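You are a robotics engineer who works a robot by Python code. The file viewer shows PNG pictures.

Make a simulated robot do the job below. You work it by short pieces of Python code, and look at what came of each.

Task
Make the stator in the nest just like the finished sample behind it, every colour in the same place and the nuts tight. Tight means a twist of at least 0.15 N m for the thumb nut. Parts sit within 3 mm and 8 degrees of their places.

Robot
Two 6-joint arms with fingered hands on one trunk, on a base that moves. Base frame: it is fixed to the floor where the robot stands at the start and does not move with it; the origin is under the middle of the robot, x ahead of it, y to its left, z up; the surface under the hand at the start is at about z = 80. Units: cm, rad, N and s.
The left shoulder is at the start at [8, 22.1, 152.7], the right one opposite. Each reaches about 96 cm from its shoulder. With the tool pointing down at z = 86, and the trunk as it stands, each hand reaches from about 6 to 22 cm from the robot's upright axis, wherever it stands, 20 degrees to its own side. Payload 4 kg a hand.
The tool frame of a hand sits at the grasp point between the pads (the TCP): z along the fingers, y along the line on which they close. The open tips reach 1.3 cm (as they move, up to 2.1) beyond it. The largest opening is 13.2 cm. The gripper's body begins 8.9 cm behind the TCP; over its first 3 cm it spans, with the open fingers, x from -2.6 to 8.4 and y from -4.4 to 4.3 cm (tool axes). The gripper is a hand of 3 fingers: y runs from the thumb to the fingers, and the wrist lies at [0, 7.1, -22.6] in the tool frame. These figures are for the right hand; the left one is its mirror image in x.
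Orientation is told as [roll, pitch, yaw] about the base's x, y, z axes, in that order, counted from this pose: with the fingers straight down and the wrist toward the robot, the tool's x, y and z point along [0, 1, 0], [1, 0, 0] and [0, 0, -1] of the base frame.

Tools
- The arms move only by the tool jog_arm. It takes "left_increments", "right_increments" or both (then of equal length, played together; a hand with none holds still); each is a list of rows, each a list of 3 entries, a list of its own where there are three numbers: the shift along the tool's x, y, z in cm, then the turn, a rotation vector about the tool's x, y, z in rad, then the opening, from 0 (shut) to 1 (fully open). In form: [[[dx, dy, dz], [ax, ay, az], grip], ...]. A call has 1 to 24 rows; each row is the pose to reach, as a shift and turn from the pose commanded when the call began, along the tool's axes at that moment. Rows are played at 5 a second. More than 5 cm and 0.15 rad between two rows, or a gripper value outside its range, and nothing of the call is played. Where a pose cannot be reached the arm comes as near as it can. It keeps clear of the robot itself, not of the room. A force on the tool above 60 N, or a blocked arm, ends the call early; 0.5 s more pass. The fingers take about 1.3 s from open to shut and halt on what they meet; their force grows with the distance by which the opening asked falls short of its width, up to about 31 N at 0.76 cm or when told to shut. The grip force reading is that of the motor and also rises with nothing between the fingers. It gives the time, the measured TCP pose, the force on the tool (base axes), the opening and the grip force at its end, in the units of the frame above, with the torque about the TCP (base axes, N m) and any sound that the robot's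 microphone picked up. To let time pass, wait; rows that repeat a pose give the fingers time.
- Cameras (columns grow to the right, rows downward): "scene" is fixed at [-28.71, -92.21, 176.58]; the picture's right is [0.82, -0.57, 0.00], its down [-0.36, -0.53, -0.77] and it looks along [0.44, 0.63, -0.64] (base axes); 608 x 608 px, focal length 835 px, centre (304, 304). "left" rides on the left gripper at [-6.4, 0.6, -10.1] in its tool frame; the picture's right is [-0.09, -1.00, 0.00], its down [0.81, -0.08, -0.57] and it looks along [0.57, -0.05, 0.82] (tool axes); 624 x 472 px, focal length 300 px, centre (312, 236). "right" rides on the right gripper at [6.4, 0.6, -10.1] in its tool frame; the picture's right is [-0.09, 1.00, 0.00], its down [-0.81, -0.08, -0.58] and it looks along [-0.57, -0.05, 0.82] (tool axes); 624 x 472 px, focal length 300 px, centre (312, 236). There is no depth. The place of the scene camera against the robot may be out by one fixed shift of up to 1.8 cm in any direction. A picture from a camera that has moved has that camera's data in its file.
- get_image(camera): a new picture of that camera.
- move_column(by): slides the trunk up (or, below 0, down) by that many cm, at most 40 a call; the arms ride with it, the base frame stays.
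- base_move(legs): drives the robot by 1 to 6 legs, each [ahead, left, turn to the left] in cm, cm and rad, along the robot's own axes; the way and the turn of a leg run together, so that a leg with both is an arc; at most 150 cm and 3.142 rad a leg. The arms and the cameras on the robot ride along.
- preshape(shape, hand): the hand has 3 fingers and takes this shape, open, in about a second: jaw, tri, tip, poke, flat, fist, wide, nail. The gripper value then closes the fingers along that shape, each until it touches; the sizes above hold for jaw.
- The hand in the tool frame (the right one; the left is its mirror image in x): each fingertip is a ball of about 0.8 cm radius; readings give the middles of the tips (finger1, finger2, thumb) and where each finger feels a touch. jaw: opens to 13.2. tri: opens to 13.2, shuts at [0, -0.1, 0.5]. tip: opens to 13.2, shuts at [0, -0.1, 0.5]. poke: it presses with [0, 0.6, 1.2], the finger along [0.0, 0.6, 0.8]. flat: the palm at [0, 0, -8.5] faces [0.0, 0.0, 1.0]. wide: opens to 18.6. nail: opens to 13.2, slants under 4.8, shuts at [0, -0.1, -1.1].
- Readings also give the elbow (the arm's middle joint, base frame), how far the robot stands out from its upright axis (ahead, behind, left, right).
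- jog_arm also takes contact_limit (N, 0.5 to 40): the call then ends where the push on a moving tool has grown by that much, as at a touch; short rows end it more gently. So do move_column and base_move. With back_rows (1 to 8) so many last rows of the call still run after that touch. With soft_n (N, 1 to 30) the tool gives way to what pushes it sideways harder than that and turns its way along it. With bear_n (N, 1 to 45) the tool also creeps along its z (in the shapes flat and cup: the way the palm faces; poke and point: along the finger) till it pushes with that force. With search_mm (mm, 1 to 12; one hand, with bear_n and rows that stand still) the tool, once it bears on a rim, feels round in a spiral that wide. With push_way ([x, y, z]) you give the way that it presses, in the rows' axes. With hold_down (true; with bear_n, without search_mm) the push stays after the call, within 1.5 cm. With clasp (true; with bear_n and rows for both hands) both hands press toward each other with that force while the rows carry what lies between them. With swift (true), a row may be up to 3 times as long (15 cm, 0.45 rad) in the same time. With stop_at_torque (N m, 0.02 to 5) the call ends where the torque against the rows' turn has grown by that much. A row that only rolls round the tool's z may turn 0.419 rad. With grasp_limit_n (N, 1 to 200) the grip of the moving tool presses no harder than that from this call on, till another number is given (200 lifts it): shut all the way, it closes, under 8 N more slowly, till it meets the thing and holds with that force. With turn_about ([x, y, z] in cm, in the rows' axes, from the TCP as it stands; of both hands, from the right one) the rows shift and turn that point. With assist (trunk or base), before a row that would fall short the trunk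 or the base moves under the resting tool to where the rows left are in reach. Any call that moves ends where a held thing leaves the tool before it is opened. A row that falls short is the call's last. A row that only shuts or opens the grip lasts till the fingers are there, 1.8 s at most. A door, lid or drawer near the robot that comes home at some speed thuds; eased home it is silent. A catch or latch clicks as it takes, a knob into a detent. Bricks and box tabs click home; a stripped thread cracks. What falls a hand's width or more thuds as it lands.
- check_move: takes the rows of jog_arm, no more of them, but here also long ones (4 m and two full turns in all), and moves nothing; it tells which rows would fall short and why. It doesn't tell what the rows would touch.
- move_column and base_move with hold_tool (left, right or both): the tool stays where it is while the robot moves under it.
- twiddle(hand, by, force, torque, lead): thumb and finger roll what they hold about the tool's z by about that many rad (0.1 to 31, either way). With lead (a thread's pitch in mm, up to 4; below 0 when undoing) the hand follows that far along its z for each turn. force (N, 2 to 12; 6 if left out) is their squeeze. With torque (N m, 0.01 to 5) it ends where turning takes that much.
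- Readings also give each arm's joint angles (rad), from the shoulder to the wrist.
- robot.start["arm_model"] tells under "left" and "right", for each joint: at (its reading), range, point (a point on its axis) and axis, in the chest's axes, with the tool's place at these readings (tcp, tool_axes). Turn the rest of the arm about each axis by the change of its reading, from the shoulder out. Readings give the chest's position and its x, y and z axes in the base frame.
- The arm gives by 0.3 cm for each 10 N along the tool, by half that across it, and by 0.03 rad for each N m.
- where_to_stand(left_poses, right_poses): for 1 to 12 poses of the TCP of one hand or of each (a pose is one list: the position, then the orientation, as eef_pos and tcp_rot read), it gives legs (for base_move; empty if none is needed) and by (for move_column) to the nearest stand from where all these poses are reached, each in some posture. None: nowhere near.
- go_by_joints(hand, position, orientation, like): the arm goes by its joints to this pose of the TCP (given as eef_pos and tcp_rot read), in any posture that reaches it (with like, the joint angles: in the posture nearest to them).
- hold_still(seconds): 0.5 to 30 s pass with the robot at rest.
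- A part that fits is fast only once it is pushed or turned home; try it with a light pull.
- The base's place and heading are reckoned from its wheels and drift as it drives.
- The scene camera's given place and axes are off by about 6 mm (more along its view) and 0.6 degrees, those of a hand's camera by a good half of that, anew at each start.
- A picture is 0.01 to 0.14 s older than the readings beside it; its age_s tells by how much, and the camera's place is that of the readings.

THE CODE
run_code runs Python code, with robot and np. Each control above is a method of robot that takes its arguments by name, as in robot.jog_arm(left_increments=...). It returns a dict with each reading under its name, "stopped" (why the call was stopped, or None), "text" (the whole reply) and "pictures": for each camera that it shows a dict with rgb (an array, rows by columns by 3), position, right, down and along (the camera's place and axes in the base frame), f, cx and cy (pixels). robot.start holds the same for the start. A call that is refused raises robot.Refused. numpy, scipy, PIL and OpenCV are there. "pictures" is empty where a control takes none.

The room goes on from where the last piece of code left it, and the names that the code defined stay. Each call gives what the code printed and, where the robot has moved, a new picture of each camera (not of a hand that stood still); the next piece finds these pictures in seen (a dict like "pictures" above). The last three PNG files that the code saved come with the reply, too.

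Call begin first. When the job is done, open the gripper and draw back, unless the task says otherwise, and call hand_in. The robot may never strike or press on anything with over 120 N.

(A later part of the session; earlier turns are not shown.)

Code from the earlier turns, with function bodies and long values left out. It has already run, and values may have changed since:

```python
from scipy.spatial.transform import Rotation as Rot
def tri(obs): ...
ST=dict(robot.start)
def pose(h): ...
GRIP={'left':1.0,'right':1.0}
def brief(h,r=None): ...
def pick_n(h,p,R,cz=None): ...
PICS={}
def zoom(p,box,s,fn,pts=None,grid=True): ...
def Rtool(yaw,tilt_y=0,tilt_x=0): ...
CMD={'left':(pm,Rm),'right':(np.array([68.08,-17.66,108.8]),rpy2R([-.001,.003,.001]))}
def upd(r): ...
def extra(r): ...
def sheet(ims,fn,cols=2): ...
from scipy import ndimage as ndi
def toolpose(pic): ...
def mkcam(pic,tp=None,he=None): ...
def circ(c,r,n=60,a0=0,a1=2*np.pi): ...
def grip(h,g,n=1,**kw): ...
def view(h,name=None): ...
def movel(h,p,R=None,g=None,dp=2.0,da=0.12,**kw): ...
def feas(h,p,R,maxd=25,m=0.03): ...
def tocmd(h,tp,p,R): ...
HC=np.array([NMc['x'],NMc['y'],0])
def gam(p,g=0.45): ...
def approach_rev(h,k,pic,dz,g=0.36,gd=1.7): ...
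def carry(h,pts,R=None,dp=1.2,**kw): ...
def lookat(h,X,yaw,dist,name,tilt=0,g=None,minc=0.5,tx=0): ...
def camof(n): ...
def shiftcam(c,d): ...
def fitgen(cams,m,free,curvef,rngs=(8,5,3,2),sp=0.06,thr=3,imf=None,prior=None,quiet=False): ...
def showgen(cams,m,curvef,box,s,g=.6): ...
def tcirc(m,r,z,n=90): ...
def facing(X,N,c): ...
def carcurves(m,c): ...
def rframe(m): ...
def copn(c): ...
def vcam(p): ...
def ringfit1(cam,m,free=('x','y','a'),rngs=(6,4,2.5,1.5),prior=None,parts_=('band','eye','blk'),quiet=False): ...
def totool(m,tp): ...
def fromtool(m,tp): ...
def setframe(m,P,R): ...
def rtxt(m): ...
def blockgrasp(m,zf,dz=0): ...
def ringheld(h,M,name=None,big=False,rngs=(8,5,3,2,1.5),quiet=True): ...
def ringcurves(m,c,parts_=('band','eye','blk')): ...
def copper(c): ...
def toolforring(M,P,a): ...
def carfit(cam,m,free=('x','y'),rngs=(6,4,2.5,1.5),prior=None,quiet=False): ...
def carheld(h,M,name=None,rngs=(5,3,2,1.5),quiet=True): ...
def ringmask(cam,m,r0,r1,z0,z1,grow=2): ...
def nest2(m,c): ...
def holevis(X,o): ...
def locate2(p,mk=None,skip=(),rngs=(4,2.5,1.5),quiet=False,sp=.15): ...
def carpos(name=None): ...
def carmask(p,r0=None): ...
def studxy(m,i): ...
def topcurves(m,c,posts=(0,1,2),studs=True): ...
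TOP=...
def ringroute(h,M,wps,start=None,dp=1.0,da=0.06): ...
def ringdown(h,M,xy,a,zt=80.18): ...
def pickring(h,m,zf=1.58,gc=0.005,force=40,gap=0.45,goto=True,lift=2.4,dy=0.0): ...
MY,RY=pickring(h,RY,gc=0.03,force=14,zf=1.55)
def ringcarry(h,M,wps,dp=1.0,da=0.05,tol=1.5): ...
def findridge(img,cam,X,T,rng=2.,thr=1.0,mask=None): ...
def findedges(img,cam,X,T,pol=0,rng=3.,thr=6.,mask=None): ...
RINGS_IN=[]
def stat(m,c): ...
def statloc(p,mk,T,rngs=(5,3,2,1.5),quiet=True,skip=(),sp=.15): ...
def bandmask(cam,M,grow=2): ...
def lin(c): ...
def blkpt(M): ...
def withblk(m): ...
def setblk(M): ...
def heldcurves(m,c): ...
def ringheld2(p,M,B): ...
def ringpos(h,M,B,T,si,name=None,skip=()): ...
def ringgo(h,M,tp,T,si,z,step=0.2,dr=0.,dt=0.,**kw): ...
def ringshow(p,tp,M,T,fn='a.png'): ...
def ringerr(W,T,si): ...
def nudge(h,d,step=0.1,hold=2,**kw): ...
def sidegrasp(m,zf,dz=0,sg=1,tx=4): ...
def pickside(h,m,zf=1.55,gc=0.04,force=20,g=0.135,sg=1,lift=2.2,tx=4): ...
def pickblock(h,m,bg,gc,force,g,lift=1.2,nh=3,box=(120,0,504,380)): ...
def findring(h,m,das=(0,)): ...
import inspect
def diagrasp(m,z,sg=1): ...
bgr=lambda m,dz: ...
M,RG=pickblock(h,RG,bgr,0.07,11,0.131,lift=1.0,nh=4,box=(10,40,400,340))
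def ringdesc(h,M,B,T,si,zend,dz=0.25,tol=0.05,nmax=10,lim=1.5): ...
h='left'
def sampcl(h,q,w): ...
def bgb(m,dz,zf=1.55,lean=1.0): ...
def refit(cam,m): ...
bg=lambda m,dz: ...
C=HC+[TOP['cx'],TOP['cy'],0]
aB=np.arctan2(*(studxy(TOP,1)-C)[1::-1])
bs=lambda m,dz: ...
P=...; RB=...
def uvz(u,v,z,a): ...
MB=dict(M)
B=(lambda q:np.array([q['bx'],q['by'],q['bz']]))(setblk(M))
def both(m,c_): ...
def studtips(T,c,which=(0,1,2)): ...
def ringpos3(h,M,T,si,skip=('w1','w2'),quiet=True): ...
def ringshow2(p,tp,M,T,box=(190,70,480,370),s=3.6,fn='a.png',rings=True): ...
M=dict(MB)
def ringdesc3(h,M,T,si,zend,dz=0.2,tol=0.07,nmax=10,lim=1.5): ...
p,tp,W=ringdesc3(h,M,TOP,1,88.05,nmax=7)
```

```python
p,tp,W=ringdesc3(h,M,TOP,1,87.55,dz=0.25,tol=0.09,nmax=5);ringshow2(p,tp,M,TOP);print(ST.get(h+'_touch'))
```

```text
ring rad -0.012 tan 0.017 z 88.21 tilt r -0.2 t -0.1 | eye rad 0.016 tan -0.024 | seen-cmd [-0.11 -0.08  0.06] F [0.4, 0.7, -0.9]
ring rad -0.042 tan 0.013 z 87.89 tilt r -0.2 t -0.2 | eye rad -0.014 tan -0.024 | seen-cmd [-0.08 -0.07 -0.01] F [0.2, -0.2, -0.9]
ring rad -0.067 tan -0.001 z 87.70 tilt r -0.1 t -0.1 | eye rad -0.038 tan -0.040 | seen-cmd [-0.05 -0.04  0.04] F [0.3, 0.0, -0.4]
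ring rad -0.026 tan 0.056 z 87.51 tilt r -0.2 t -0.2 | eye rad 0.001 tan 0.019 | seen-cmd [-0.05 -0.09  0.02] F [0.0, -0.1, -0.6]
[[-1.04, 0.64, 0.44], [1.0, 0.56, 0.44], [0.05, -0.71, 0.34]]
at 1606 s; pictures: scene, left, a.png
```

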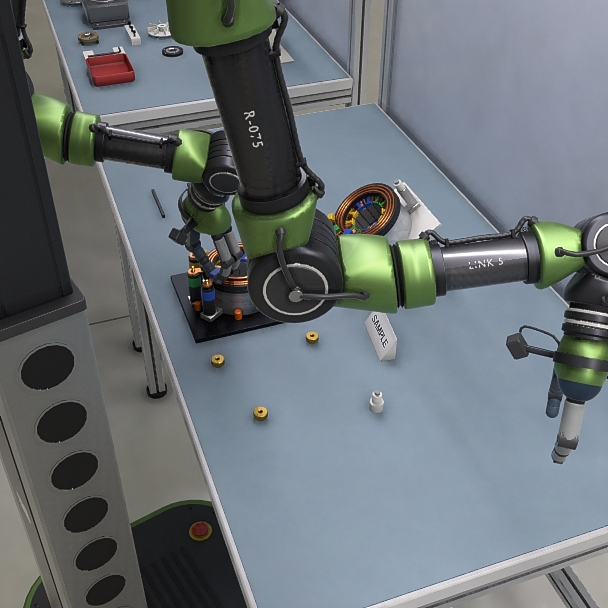

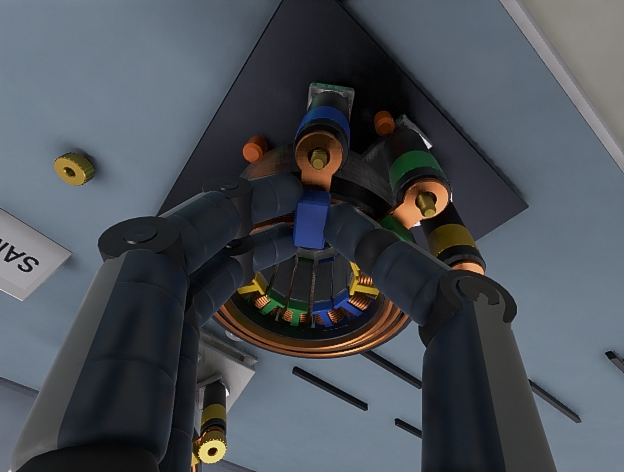

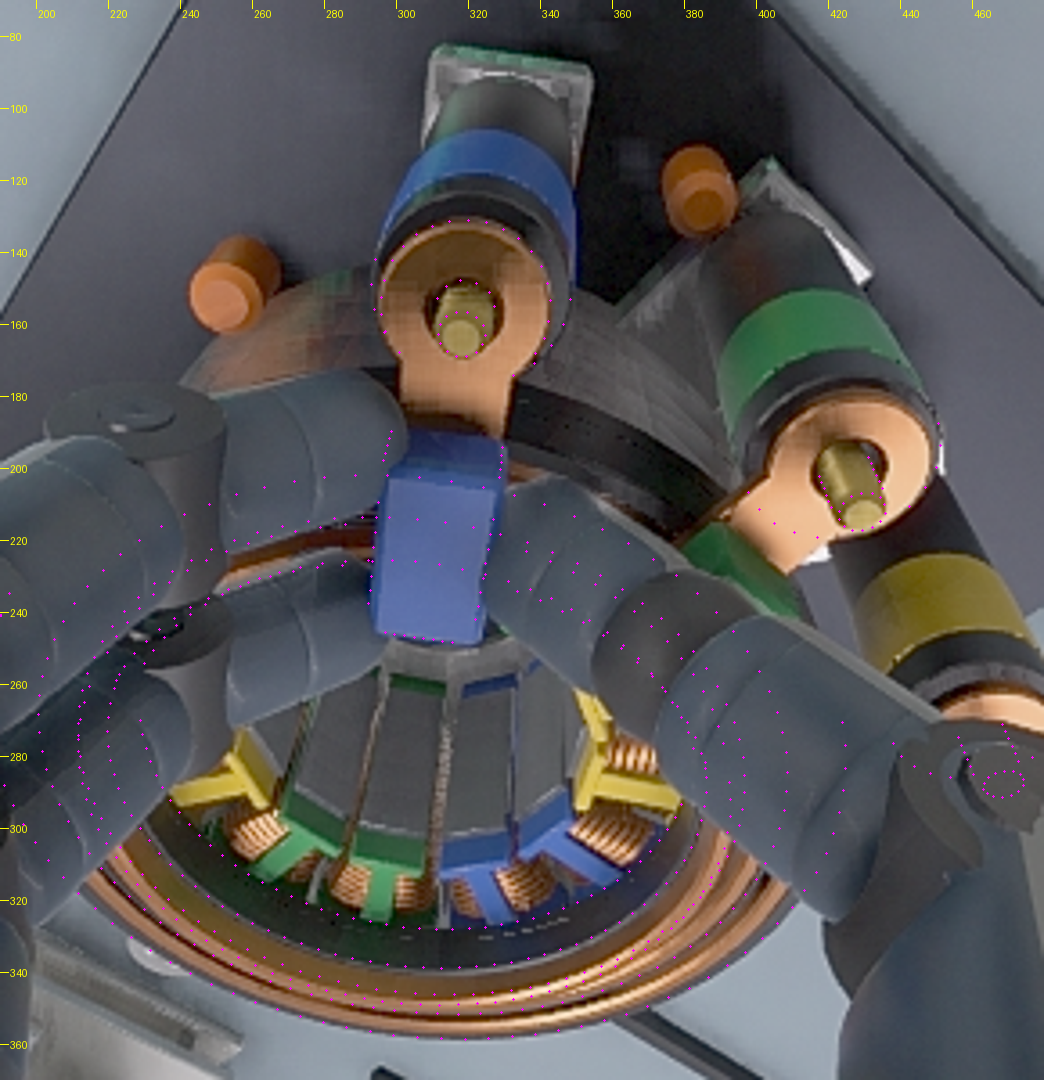

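```python
r=nudge(h,np.array([0,0,-0.5]),step=0.04,contact_limit=1.8,hold=0);p,tp,W=ringpos3(h,M,TOP,1);print(r.get(h+'_touch'))
assert W['z']<87.36
r=grip(h,0.112,n=2);brief(h);print(r.get(h+'_touch'))
r=movel(h,CMD[h][0]+[0,0,1.4],dp=0.2,contact_limit=3);print(r.get(h+'_touch'))
P=CMD[h][0]+[0,0,2.0];r=movel(h,P,feas(h,P,CMD[h][1]),g=0.6,dp=0.6)
WB=dict(W,rx=0.,ry=0.,z=87.22);RINGS_IN.append(WB)
p,cam=view(h,'bdone');zoom(gam(p,.7),(150,60,480,370),3.3,'a.png')
```

```text
>> ["stopped in row 7 (left hand): the force on the tool changed by as much as was asked; the commanded pose now lies on the row's line, as far along as the tool got"]
  stop/dev: stopped in row 7 (left hand): the force on the tool changed by as much as was asked; the commanded pose now lies on the row's line, as far along as the tool got [-0.137 -0.083  0.384  0.12  -0.002 -0.223]
ring rad 0.016 tan 0.056 z 87.46 tilt r -0.1 t -0.1 | eye rad 0.045 tan 0.017 | seen-cmd [ 0.04 -0.02  0.07] F [2.2, 1.8, -1.5]
[[-1.12, 0.59, 0.35], [1.01, 0.6, 0.37], [0.01, -0.67, 0.3]]
Traceback (most recent call last):
  File "code240", line 2, in <module>
    assert W['z']<87.36
           ^^^^^^^^^^^^
AssertionError
at 1608 s; pictures: scene
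```

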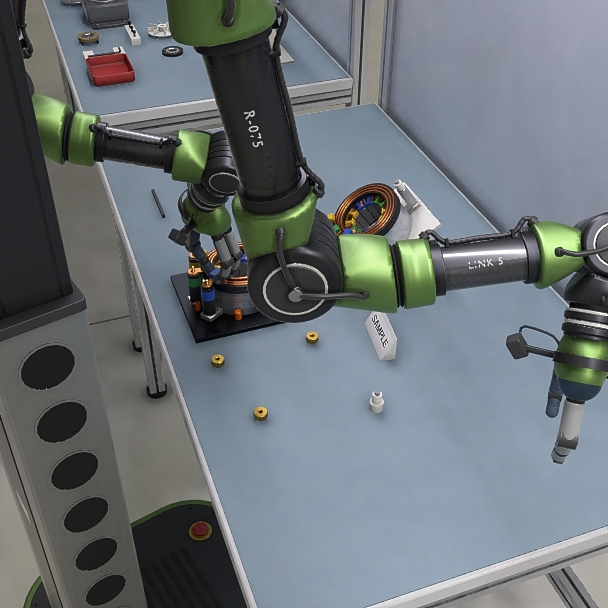

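```python
r=nudge(h,np.array([0.05,0.05,-0.08]),step=0.04,hold=1);p,tp,W=ringpos3(h,M,TOP,1)
r=nudge(h,np.array([0,0,-0.3]),step=0.03,contact_limit=2.5,hold=0);p,tp,W=ringpos3(h,M,TOP,1);print(r.get(h+'_touch'))
ringshow2(p,tp,M,TOP)
```

```text
ring rad -0.037 tan 0.002 z 87.39 tilt r -0.2 t -0.2 | eye rad -0.009 tan -0.044 | seen-cmd [0.03 0.   0.09] F [1.0, 0.0, -1.2]
  >> ["stopped in row 5 (left hand): the force on the tool changed by as much as was asked; the commanded pose now lies on the row's line, as far along as the tool got"]
  stop/dev: stopped in row 5 (left hand): the force on the tool changed by as much as was asked; the commanded pose now lies on the row's line, as far along as the tool got [-0.1    0.11   0.21  -0.165  0.123  0.042]
ring rad -0.073 tan -0.030 z 87.34 tilt r -0.2 t -0.1 | eye rad -0.045 tan -0.069 | seen-cmd [ 0.15 -0.07  0.13] F [-0.4, -0.4, 2.1]
[[-1.08, 0.6, 0.39], [1.0, 0.66, 0.43], [0.0, -0.64, 0.37]]
at 1611 s; pictures: scene, a.png
```

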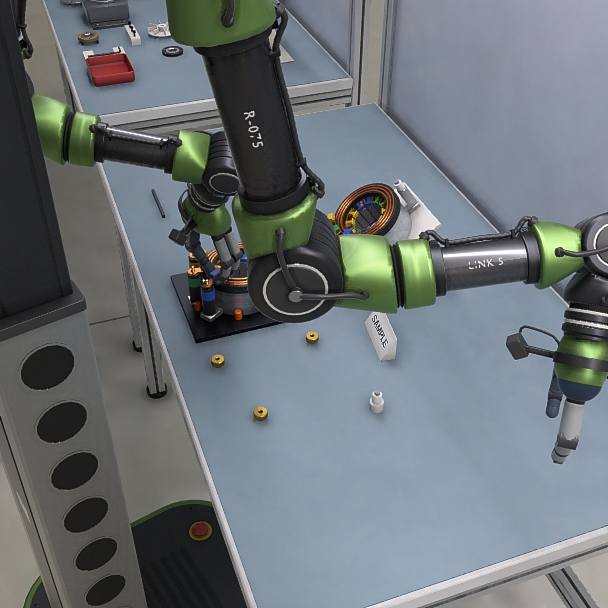

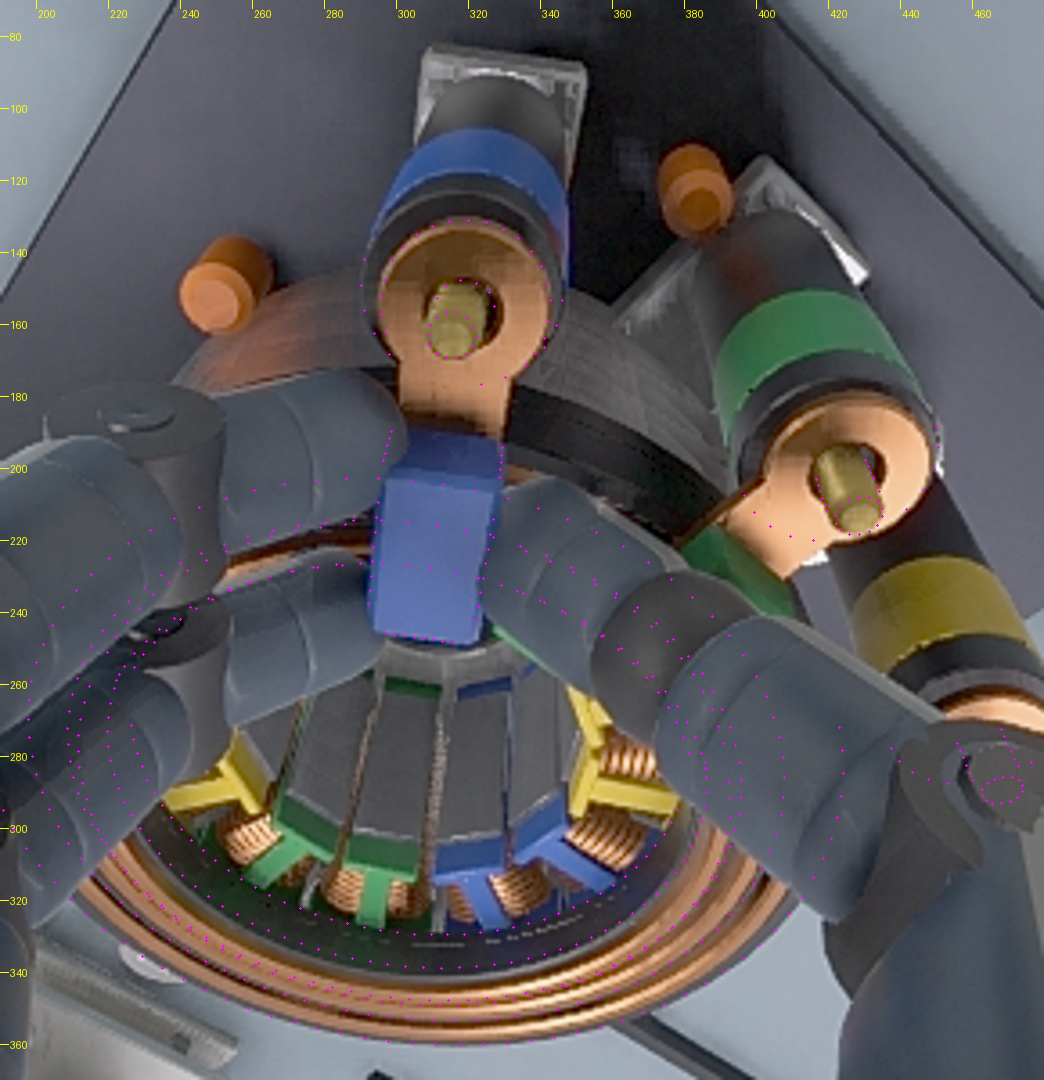

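```python
r=grip(h,0.112,n=2);brief(h);print(r.get(h+'_touch'))
r=movel(h,CMD[h][0]+[0,0,1.4],dp=0.2,contact_limit=4);print(r.get(h+'_touch'))
P=CMD[h][0]+[0,0,2.0];r=movel(h,P,feas(h,P,CMD[h][1]),g=0.8,dp=0.6)
WB=dict(W,rx=0.,ry=0.,z=87.22);RINGS_IN.append(WB)
p,cam=view(h,'bdone');zoom(gam(p,.7),(170,60,480,350),3.5,'a.png')
```

```text
left t 1611.3 pos [23.38, 9.48, 89.22] rpy [  2.1  -5.3 -70.5] F [-0.3, -1.3, 1.4] M [0.03, 0.03, -0.03] w 1.38 gf 0.1 stop None
[[-1.08, 0.69, 0.44], [0.98, 0.81, 0.4], [0.19, -1.5, 0.48]]
[[-1.05, 0.6, 0.39], [1.03, 0.7, 0.51], [0.0, -0.61, 0.51]]
at 1615 s; pictures: scene, left, a.png
```

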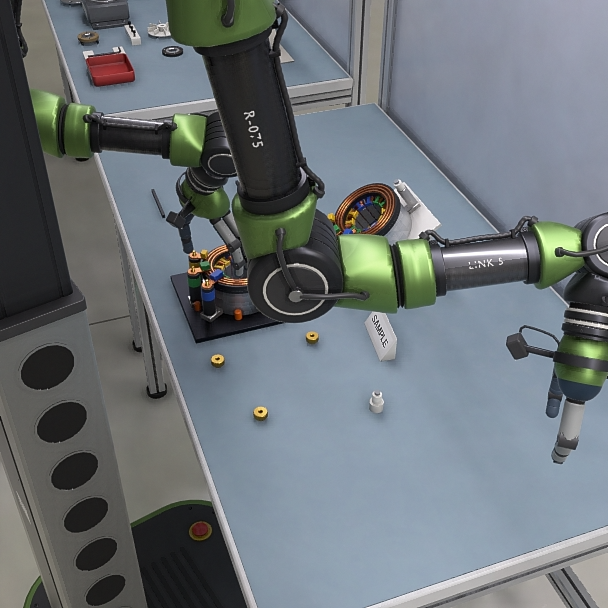

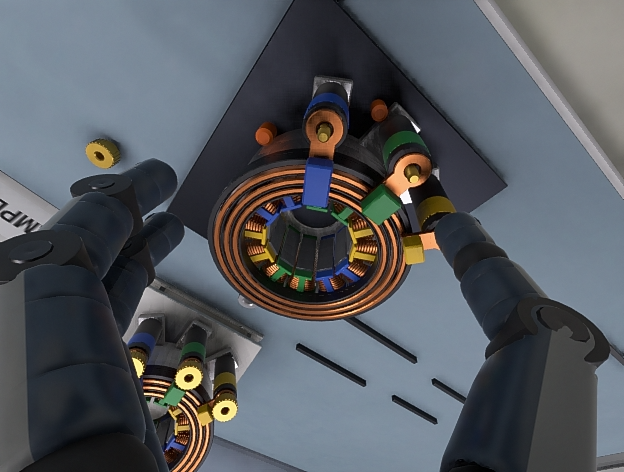

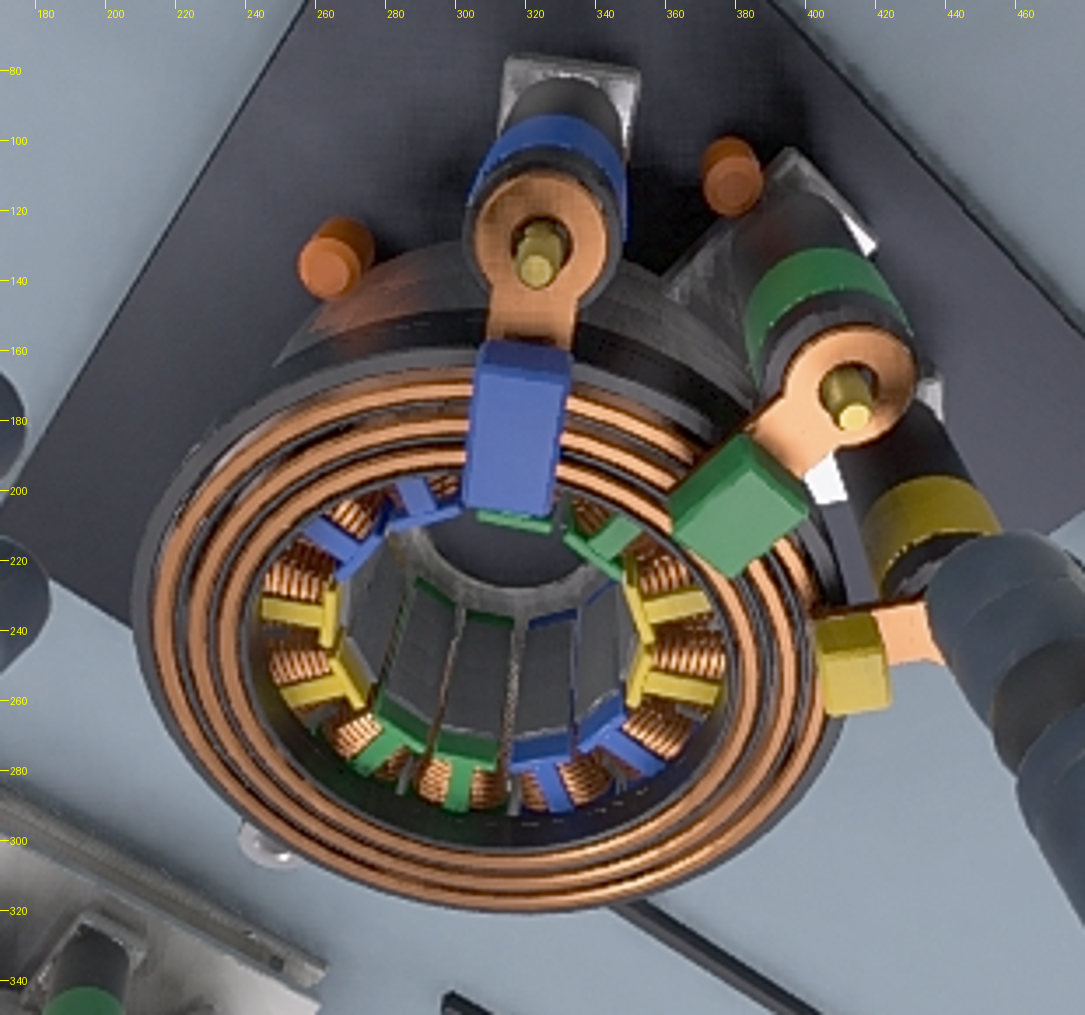

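```python
P=CMD[h][0]+[0,0,3.0];r=movel(h,P,feas(h,P,CMD[h][1]),g=1.0,dp=1.0)
cams=[cam]
for k,(yaw,tilt) in enumerate(((-150,0),(-110,0))):
    try:
        p,c=lookat(h,C+[-2,0,88],yaw,19,'rg%d'%k,tilt=tilt);cams.append(c)
    except Exception as e: print('x',e)
sheet([zoom(gam(c,.7),(150,90,480,370),2.4,None) for c in cams[1:]],'a.png')
```

```text
at 1622 s; pictures: scene, left, a.png
```

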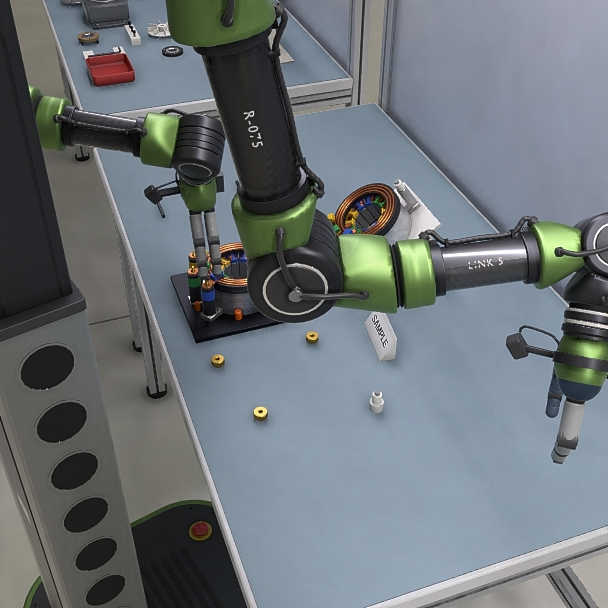

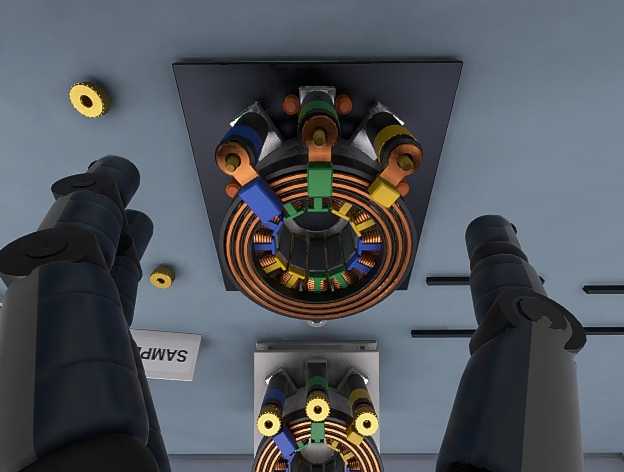

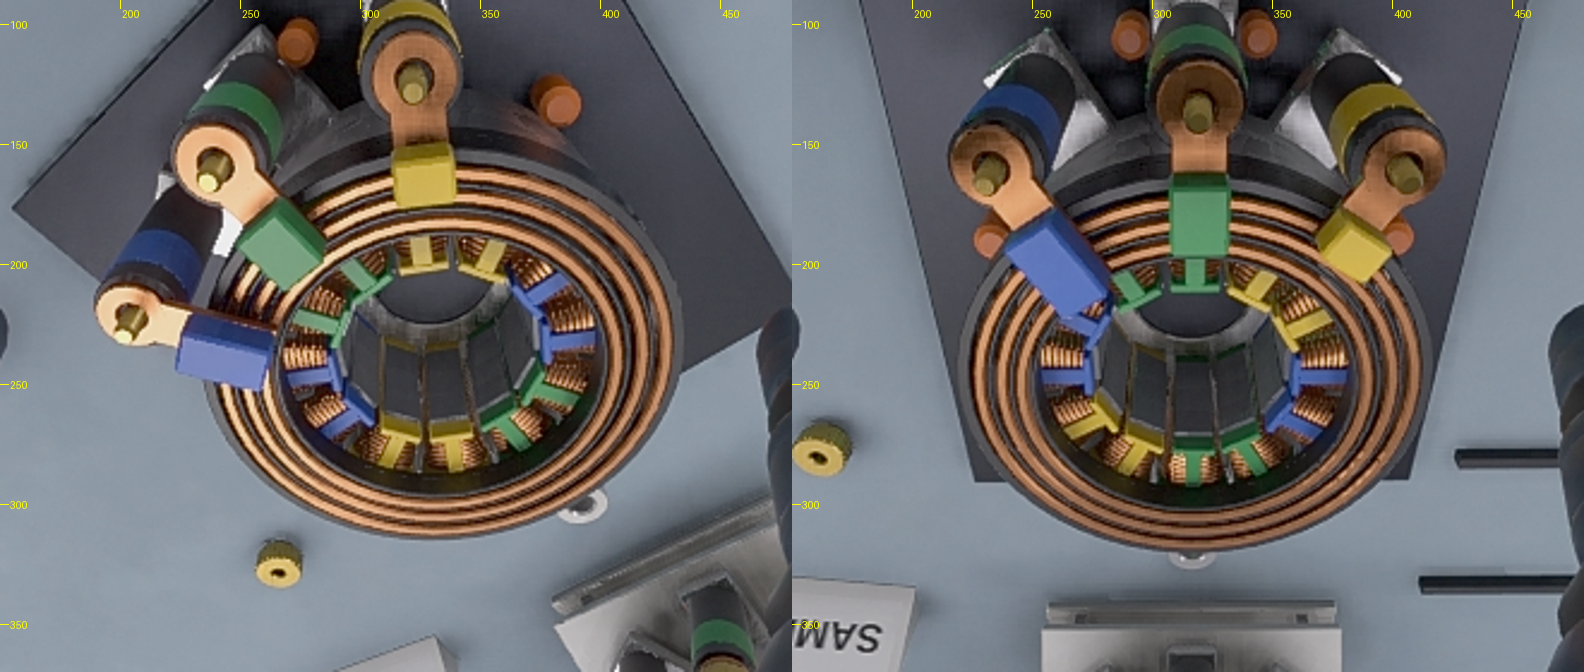

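```python
aG=np.arctan2(*(studxy(TOP,0)-C)[1::-1]);aY=np.arctan2(*(studxy(TOP,2)-C)[1::-1])
for nm,m0,a in(('Y',RY,aY),('G',RG,aG),('B',RB,aB)):
    m=dict(m0,x=C[0],y=C[1],z=87.22,rx=0.,ry=0.,a=a)
    def cf(m,c):
        cv=ringcurves(m,c,('eye','blk'));return {k:(X,T,None,v) for k,(X,T,pl,v) in cv.items() if k!='h'}
    mm,cs=fitgen(cams,m,['x','y','z'],cf,rngs=(4,3,2,1.5),sp=0.03,quiet=True);print(nm,rtxt(mm))
ims=[zoom(gam(cams[2],.7),(55,65,125,135),6,None),zoom(gam(cams[2],.7),(132,245,192,305),7,None),zoom(gam(cams[2],.7),(245,375,395,445),5.5,None),zoom(gam(PICS['sA'],.7),(200,100,440,340),2,None)]
sheet(ims,'a.png')
```

```text
Y c 28.95 11.22 87.24 tilt 0.0 0.0 a 132.6
G c 28.84 11.24 87.38 tilt 0.0 0.0 a 165.6
B c 28.86 11.20 87.18 tilt 0.0 0.0 a -161.4
at 1622 s; pictures: a.png
```

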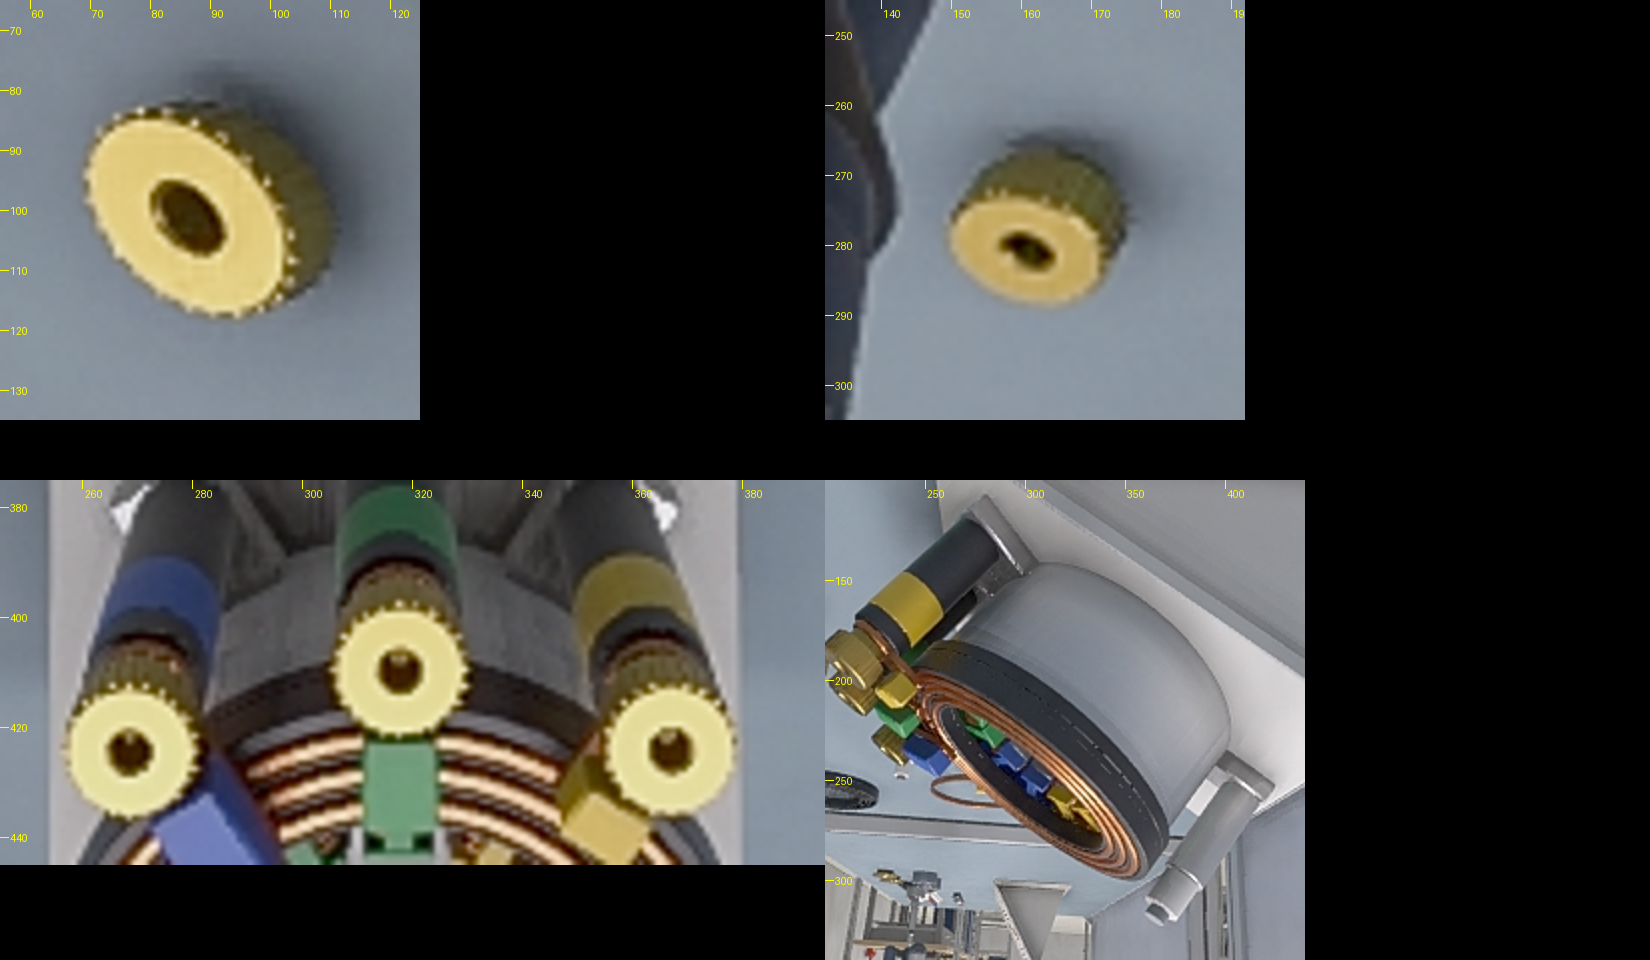

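```python
N1=np.array([17,-1.3,81.0]);ncams=[]
P=CMD[h][0]+[0,0,2.0];r=movel(h,P,feas(h,P,CMD[h][1]),dp=1.0)
for k,(yaw,tilt,d) in enumerate(((-120,0,20),(-170,0,20))):
    try:
        p,c=lookat(h,N1,yaw,d,'nu%d'%k,tilt=tilt,g=0.6);ncams.append(c);print(pose(h)[0],c['position'])
    except Exception as e: print('x',e)
sheet([zoom(gam(c,.7),(262,186,362,286),7,None) for c in ncams],'a.png')
```

```text
[12.58  0.55 87.31] [ 6.616  3.427 97.271]
[15.71  3.63 87.4 ] [14.174  9.885 97.379]
at 1628 s; pictures: scene, left, a.png
```

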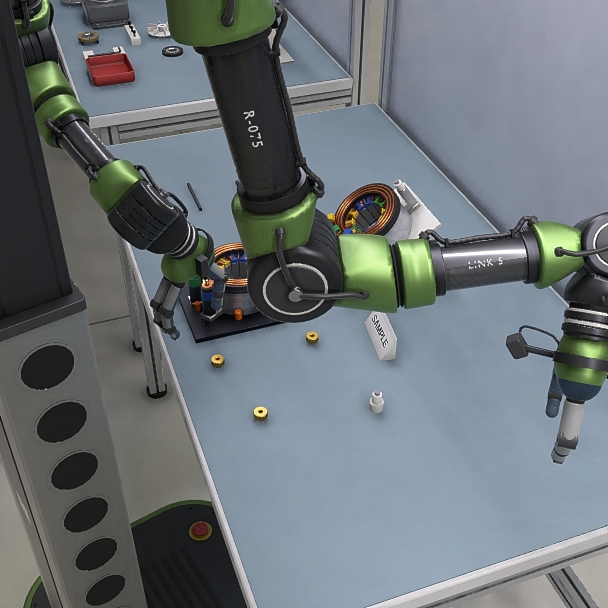

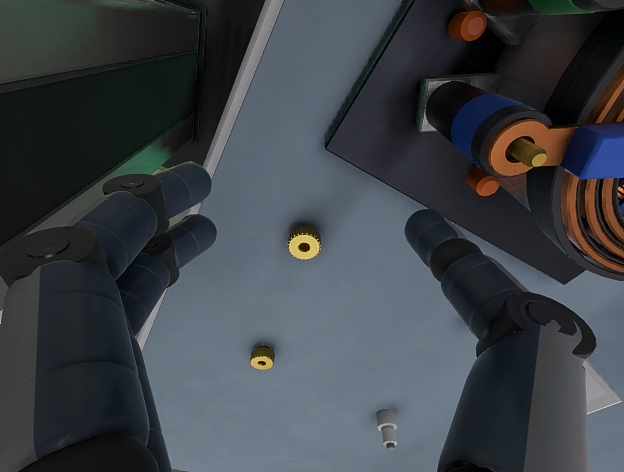

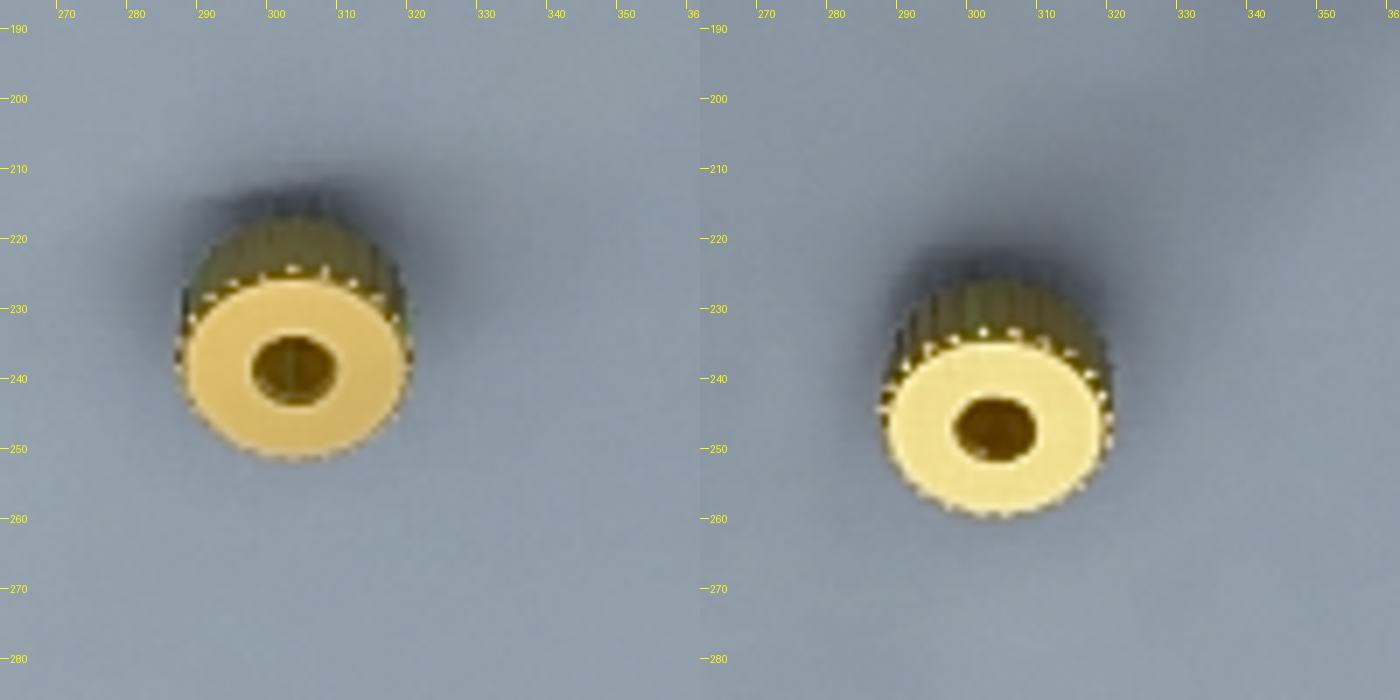

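```python
def yel(c):
    a=(c['rgb'].astype(float)/255)**0.7*255;return ndi.gaussian_filter(((a[...,0]+a[...,1])/2-a[...,2]),0.5)
def nutframe(m): return np.array([m['x'],m['y'],m['z']]),Rot.from_rotvec([m.get('rx',0),m.get('ry',0),0]).as_matrix()
def nutcurves(m,c):
    P,R=nutframe(m);o=R.T@(c['position']-P);cv={}
    def add(k,X,T,pl,vis): cv[k]=(X@R.T+P,T@R.T,pl,vis)
    X,T=circ((0,0,0),m['R'],36);N=np.c_[T[:,1],-T[:,0],T[:,2]];d=o-X;d/=np.linalg.norm(d,axis=1)[:,None];f=(d*N).sum(1)
    add('top',X,T,None,f<-.05)
    X2,T2=circ((0,0,-m['hh']),m['R'],36);add('bot',X2,T2,None,f>.1)
    X,T=circ((0,0,0),m['rh'],16);add('hole',X,T,None,np.ones(16,bool))
    return cv
NUT=dict(x=17.,y=-1.3,z=81.5,R=1.05,rh=.39,hh=1.0)
obs=[(ncams[0],304,238.8),(ncams[1],304.2,247.3),(cams[2],86.2,101.2)]
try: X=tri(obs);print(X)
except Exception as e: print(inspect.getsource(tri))
```

```text
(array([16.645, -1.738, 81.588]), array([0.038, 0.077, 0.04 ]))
at 1628 s; pictures: none, as the robot has not moved
```

```python
NUT.update(x=16.645,y=-1.738,z=81.59)
NUT,cs=fitgen(ncams+[cams[2]],NUT,['x','y','z','R','rh','hh'],nutcurves,rngs=(3,2,1.5),sp=0.04)
ims=showgen(cs[:2],NUT,nutcurves,(275,205,335,270),8,.7)
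ims+=[zoom(gam(PICS['sA'],.6),(175,150,265,250),5.3,None),zoom(gam(PICS['sA'],.6),(335,250,425,340),5.3,None)]
sheet(ims,'a.png');print(PICS['sA']['position'])
```

```text
{'top': (54, 0.11), 'bot': (45, 0.44), 'hole': (48, 0.06)}
{'x': (16.658, 0.031), 'y': (-1.737, 0.049), 'z': (81.601, 0.075), 'R': (0.999, 0.008), 'rh': (0.387, 0.006), 'hh': (1.173, 0.03)}
[ 57.81  29.2  100.95]
at 1628 s; pictures: a.png
```

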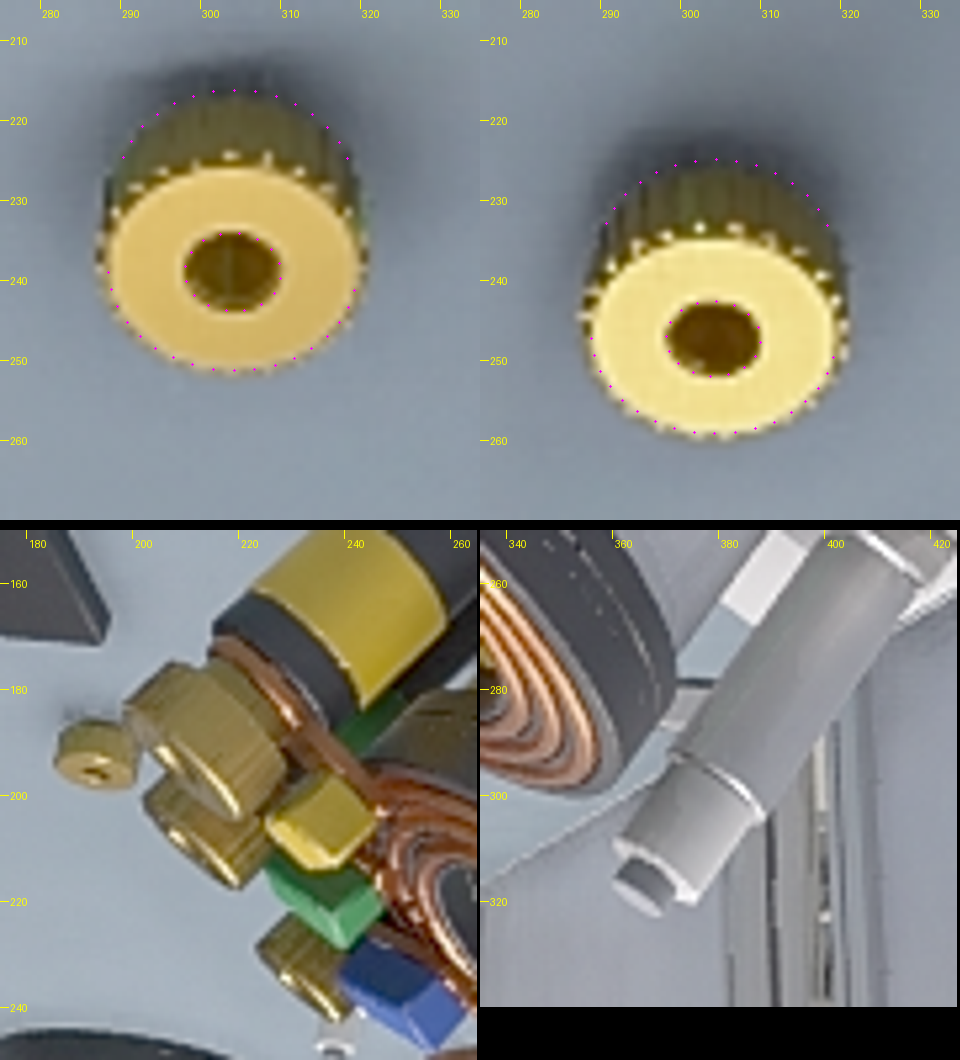

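```python
ks=['tri_0.2','tip_0.2','nail_0.2','tri_0.05','tip_0.05','nail_0.05']
for k in ks: print(k,PICS[k].get('tips'))
sheet([zoom(gam(PICS[k],.55),(130,120,490,360),1.6,None) for k in ks],'a.png',cols=3)
print(robot.start.keys())
```

```text
tri_0.2 [[-1.25  2.15  0.45]
 [ 1.15  2.05  0.5 ]
 [-0.01 -2.23  0.41]]
tip_0.2 [[-1.25  1.82  0.33]
 [ 1.19  1.86  0.39]
 [ 0.01 -1.71  0.2 ]]
nail_0.2 [[-1.25  2.11 -1.06]
 [ 1.22  2.11 -1.13]
 [-0.02 -2.21 -1.19]]
tri_0.05 [[-1.18  0.95  0.47]
 [ 1.22  1.01  0.54]
 [ 0.02 -1.25  0.35]]
tip_0.05 [[-1.14  0.89  0.41]
 [ 1.22  0.84  0.44]
 [ 0.04 -0.93  0.26]]
nail_0.05 [[-1.23  1.13 -1.14]
 [ 1.23  1.09 -1.02]
 [-0.07 -1.26 -1.17]]
dict_keys(['stopped', 'text', 't', 'left_eef_pos', 'left_tcp_rot', 'left_wrist_force', 'left_moment', 'left_grip_width', 'left_grip_force', 'left_shape', 'left_fingertips', 'left_joint angles', 'left_elbow', 'right_eef_pos', 'right_tcp_rot', 'right_wrist_force', 'right_moment', 'right_grip_width', 'right_grip_force', 'right_shape', 'right_fingertips', 'right_joint angles', 'right_elbow', 'trunk travel left (down, up)', 'robot x, y, heading', 'stands out', 'chest position', 'chest axes', 'pictures', 'arm_model'])
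at 1628 s; pictures: a.png
```

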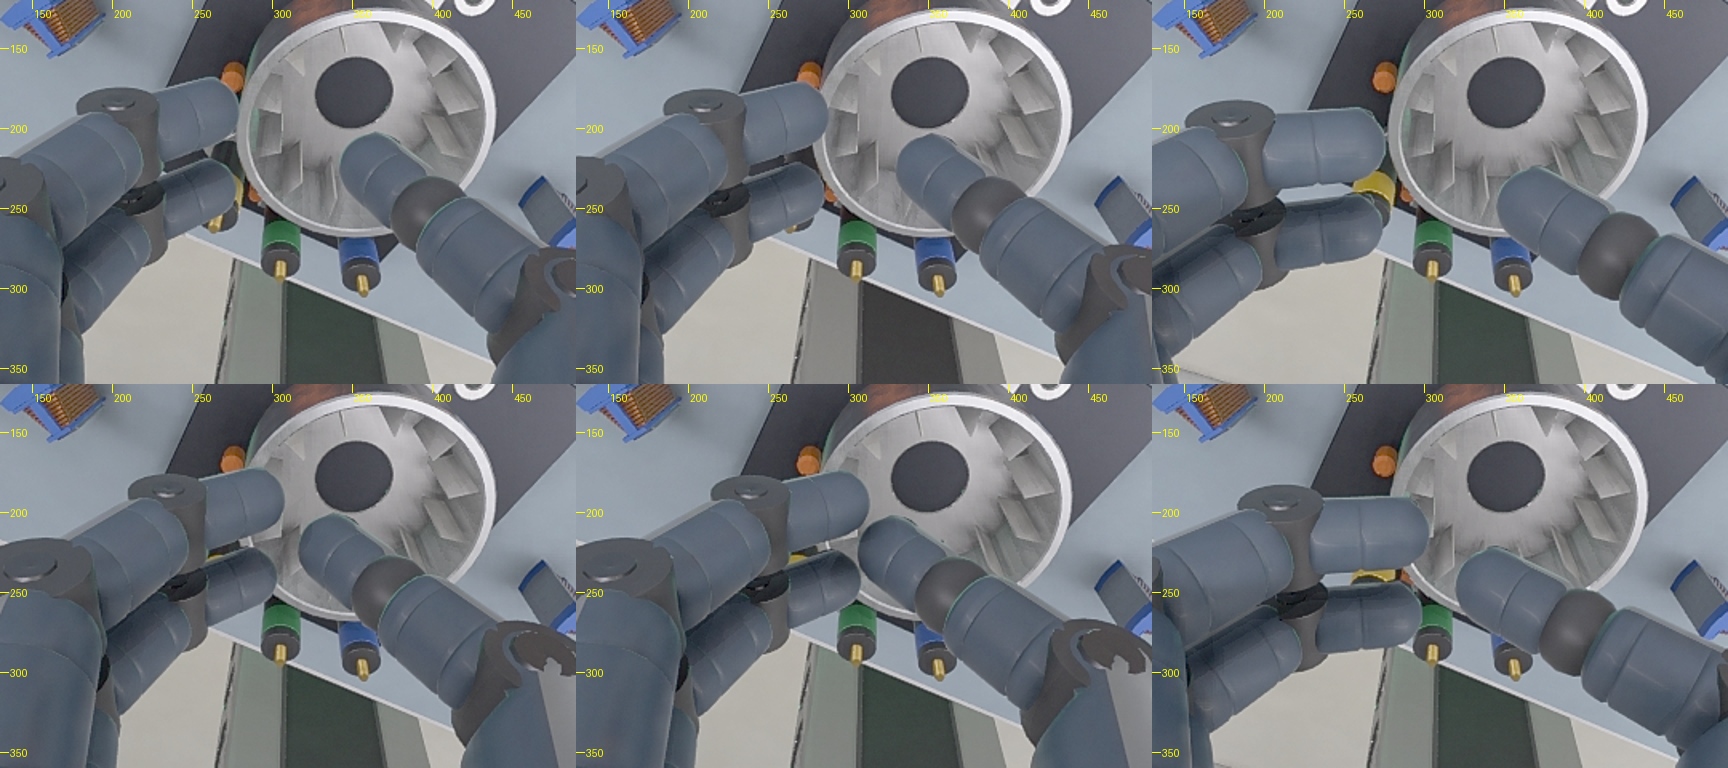

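```python
NUT.update(z=81.57,R=1.0,rh=.387,hh=1.12)
r=movel(h,CMD[h][0]+[-0.5,-2,1],g=0.3,dp=1.0)
P=np.array([NUT['x'],NUT['y'],86.]);R=Rtool(-125);print(pick_n(h,P,R),pick_n(h,P-[0,0,4.6],R))
r=movel(h,P,R,dp=1.0,da=0.1,alpha=0.3)
r=upd(robot.preshape(shape='tip',hand=h));GRIP[h]=1.0;print(extra(r),ST[h+'_fingertips'],ST[h+'_grip_width'])
for g in(0.3,0.22): grip(h,g,n=2);print(g,ST[h+'_fingertips'],ST[h+'_grip_width'])
p,cam=view(h);NUT,cs=fitgen([cam],NUT,['x','y'],nutcurves,rngs=(8,5,3,2,1.5),sp=1e-3)
showgen(cs,NUT,nutcurves,(230,110,400,270),5,.7)[0].save('a.png')
```

```text
[-1.319 -0.307  1.605 -0.516 -1.771 -0.838] [-1.319 -0.252  1.413 -0.506 -1.652 -0.77 ]
[] [[-1.13, 7.21, 0.6], [1.18, 7.19, 0.59], [-0.01, -7.38, 0.56]] 13.18
0.3 [[-1.22, 2.72, 0.49], [1.24, 2.84, 0.58], [0.06, -2.96, 0.38]] 3.95
0.22 [[-1.15, 2.2, 0.45], [1.24, 2.23, 0.46], [0.04, -2.21, 0.4]] 2.9
{'top': (18, 0.11), 'bot': (14, 0.3), 'hole': (16, 0.07)}
{'x': (16.668, 0.007), 'y': (-1.724, 0.007)}
at 1635 s; pictures: scene, left, a.png
```

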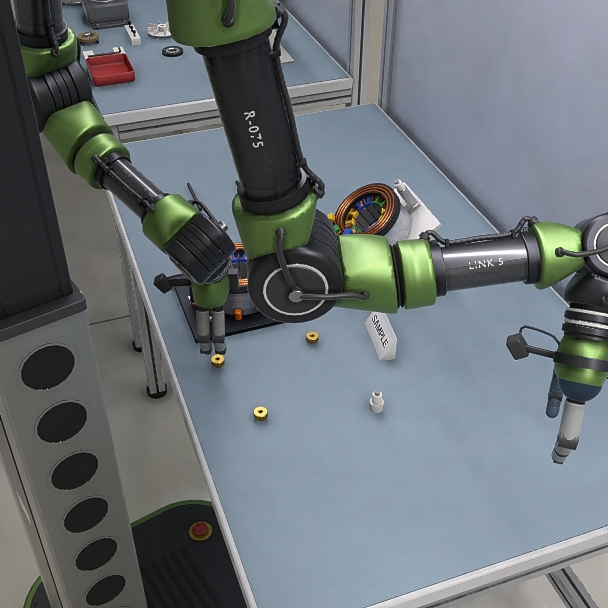

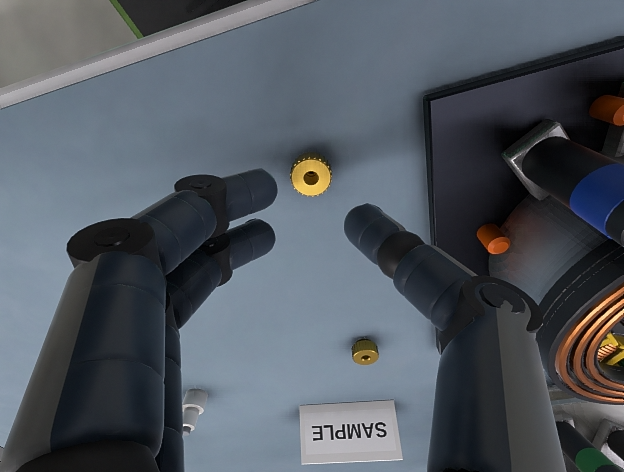

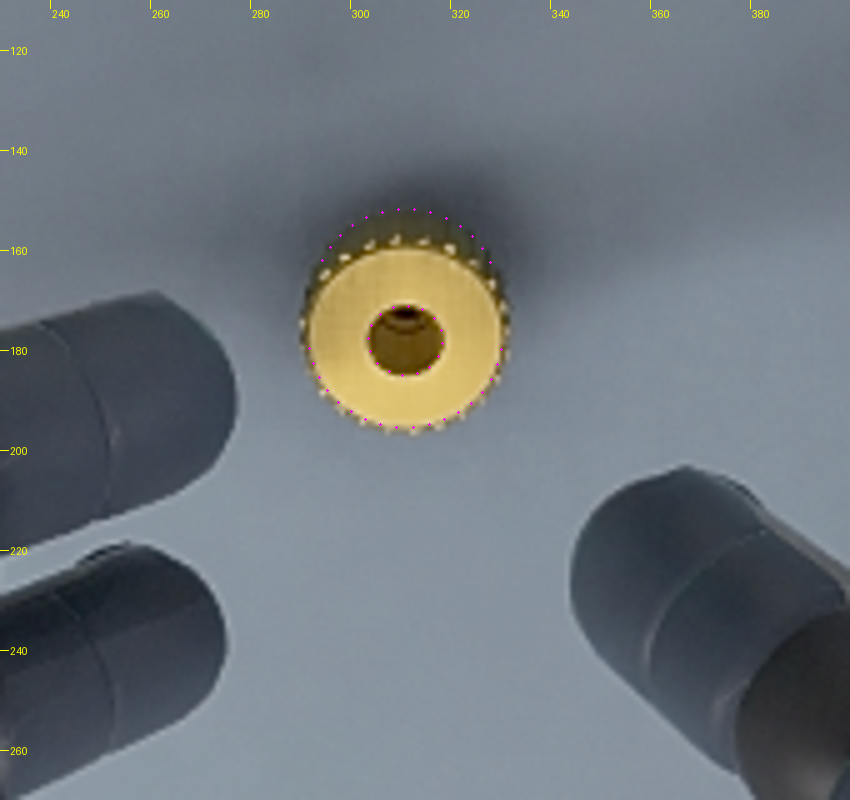

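```python
def findnut(h,N,rngs=(6,4,2.5,1.5)):
    p,cam=view(h);N2,cs=fitgen([cam],N,['x','y'],nutcurves,rngs=rngs,sp=1e-3,quiet=True);return N2,p,cam
def nutin(N,tp): return (tp[1].T@(np.array([N['x'],N['y'],N['z']])-tp[0]))
def nutgrasp(N,yaw,dz,dy=0.15,zt=-0.05):
    R=Rtool(yaw);return np.array([N['x'],N['y'],N['z']])-R@[0,dy,zt]+[0,0,dz],R
def godown(h,N,yaw,zt=-0.05,dy=0.15,steps=(2.0,0.9)):
    for dz in steps:
        N,p,cam=findnut(h,N);pc,Rc=tocmd(h,toolpose(p),*nutgrasp(N,yaw,dz,dy,zt));r=movel(h,pc,Rc,dp=0.5,da=0.03,contact_limit=3);assert not r['stopped']
    for it in range(5):
        N,p,cam=findnut(h,N);tp=toolpose(p);P,R=nutgrasp(N,yaw,0,dy,zt);d=P-tp[0];print('  nut in tool',nutin(N,tp).round(2))
        if abs(d@tp[1][:,0])<0.06 and abs(d@tp[1][:,1])<0.1 and abs(d[2])<0.07: break
        r=nudge(h,d*[.7,.7,1 if it==0 else .7],step=0.15,contact_limit=3)
        if r['stopped']: break
    return N,p,cam
grip(h,0.18);print(ST[h+'_fingertips'])
NUT,p,cam=godown(h,NUT,-125);im0=showgen([cam],NUT,nutcurves,(230,150,400,280),4,.7)[0]
r=grip(h,0.08,grasp_limit_n=8,n=2);print('w',ST[h+'_grip_width'],'gf',ST[h+'_grip_force'],r.get(h+'_touch'),ST[h+'_fingertips'])
NUT,p,cam=findnut(h,NUT);print(nutin(NUT,toolpose(p)).round(2))
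sheet([im0,showgen([cam],NUT,nutcurves,(230,150,400,280),4,.7)[0]],'a.png')
```

```text
[[-1.21, 1.91, 0.49], [1.23, 1.94, 0.45], [0.0, -1.98, 0.45]]
  nut in tool [0.13 0.1  0.88]
  nut in tool [-0.05  0.08 -0.05]
w 1.63 gf 6.5 [[-0.72, 0.9, 0.44], [0.8, 0.96, 0.49], [-0.04, -0.85, 0.34]] [[-1.2, 1.46, 0.39], [1.19, 1.54, 0.43], [0.05, -1.55, 0.24]]
[-0.02  0.23 -0.08]
at 1643 s; pictures: scene, left, a.png
```

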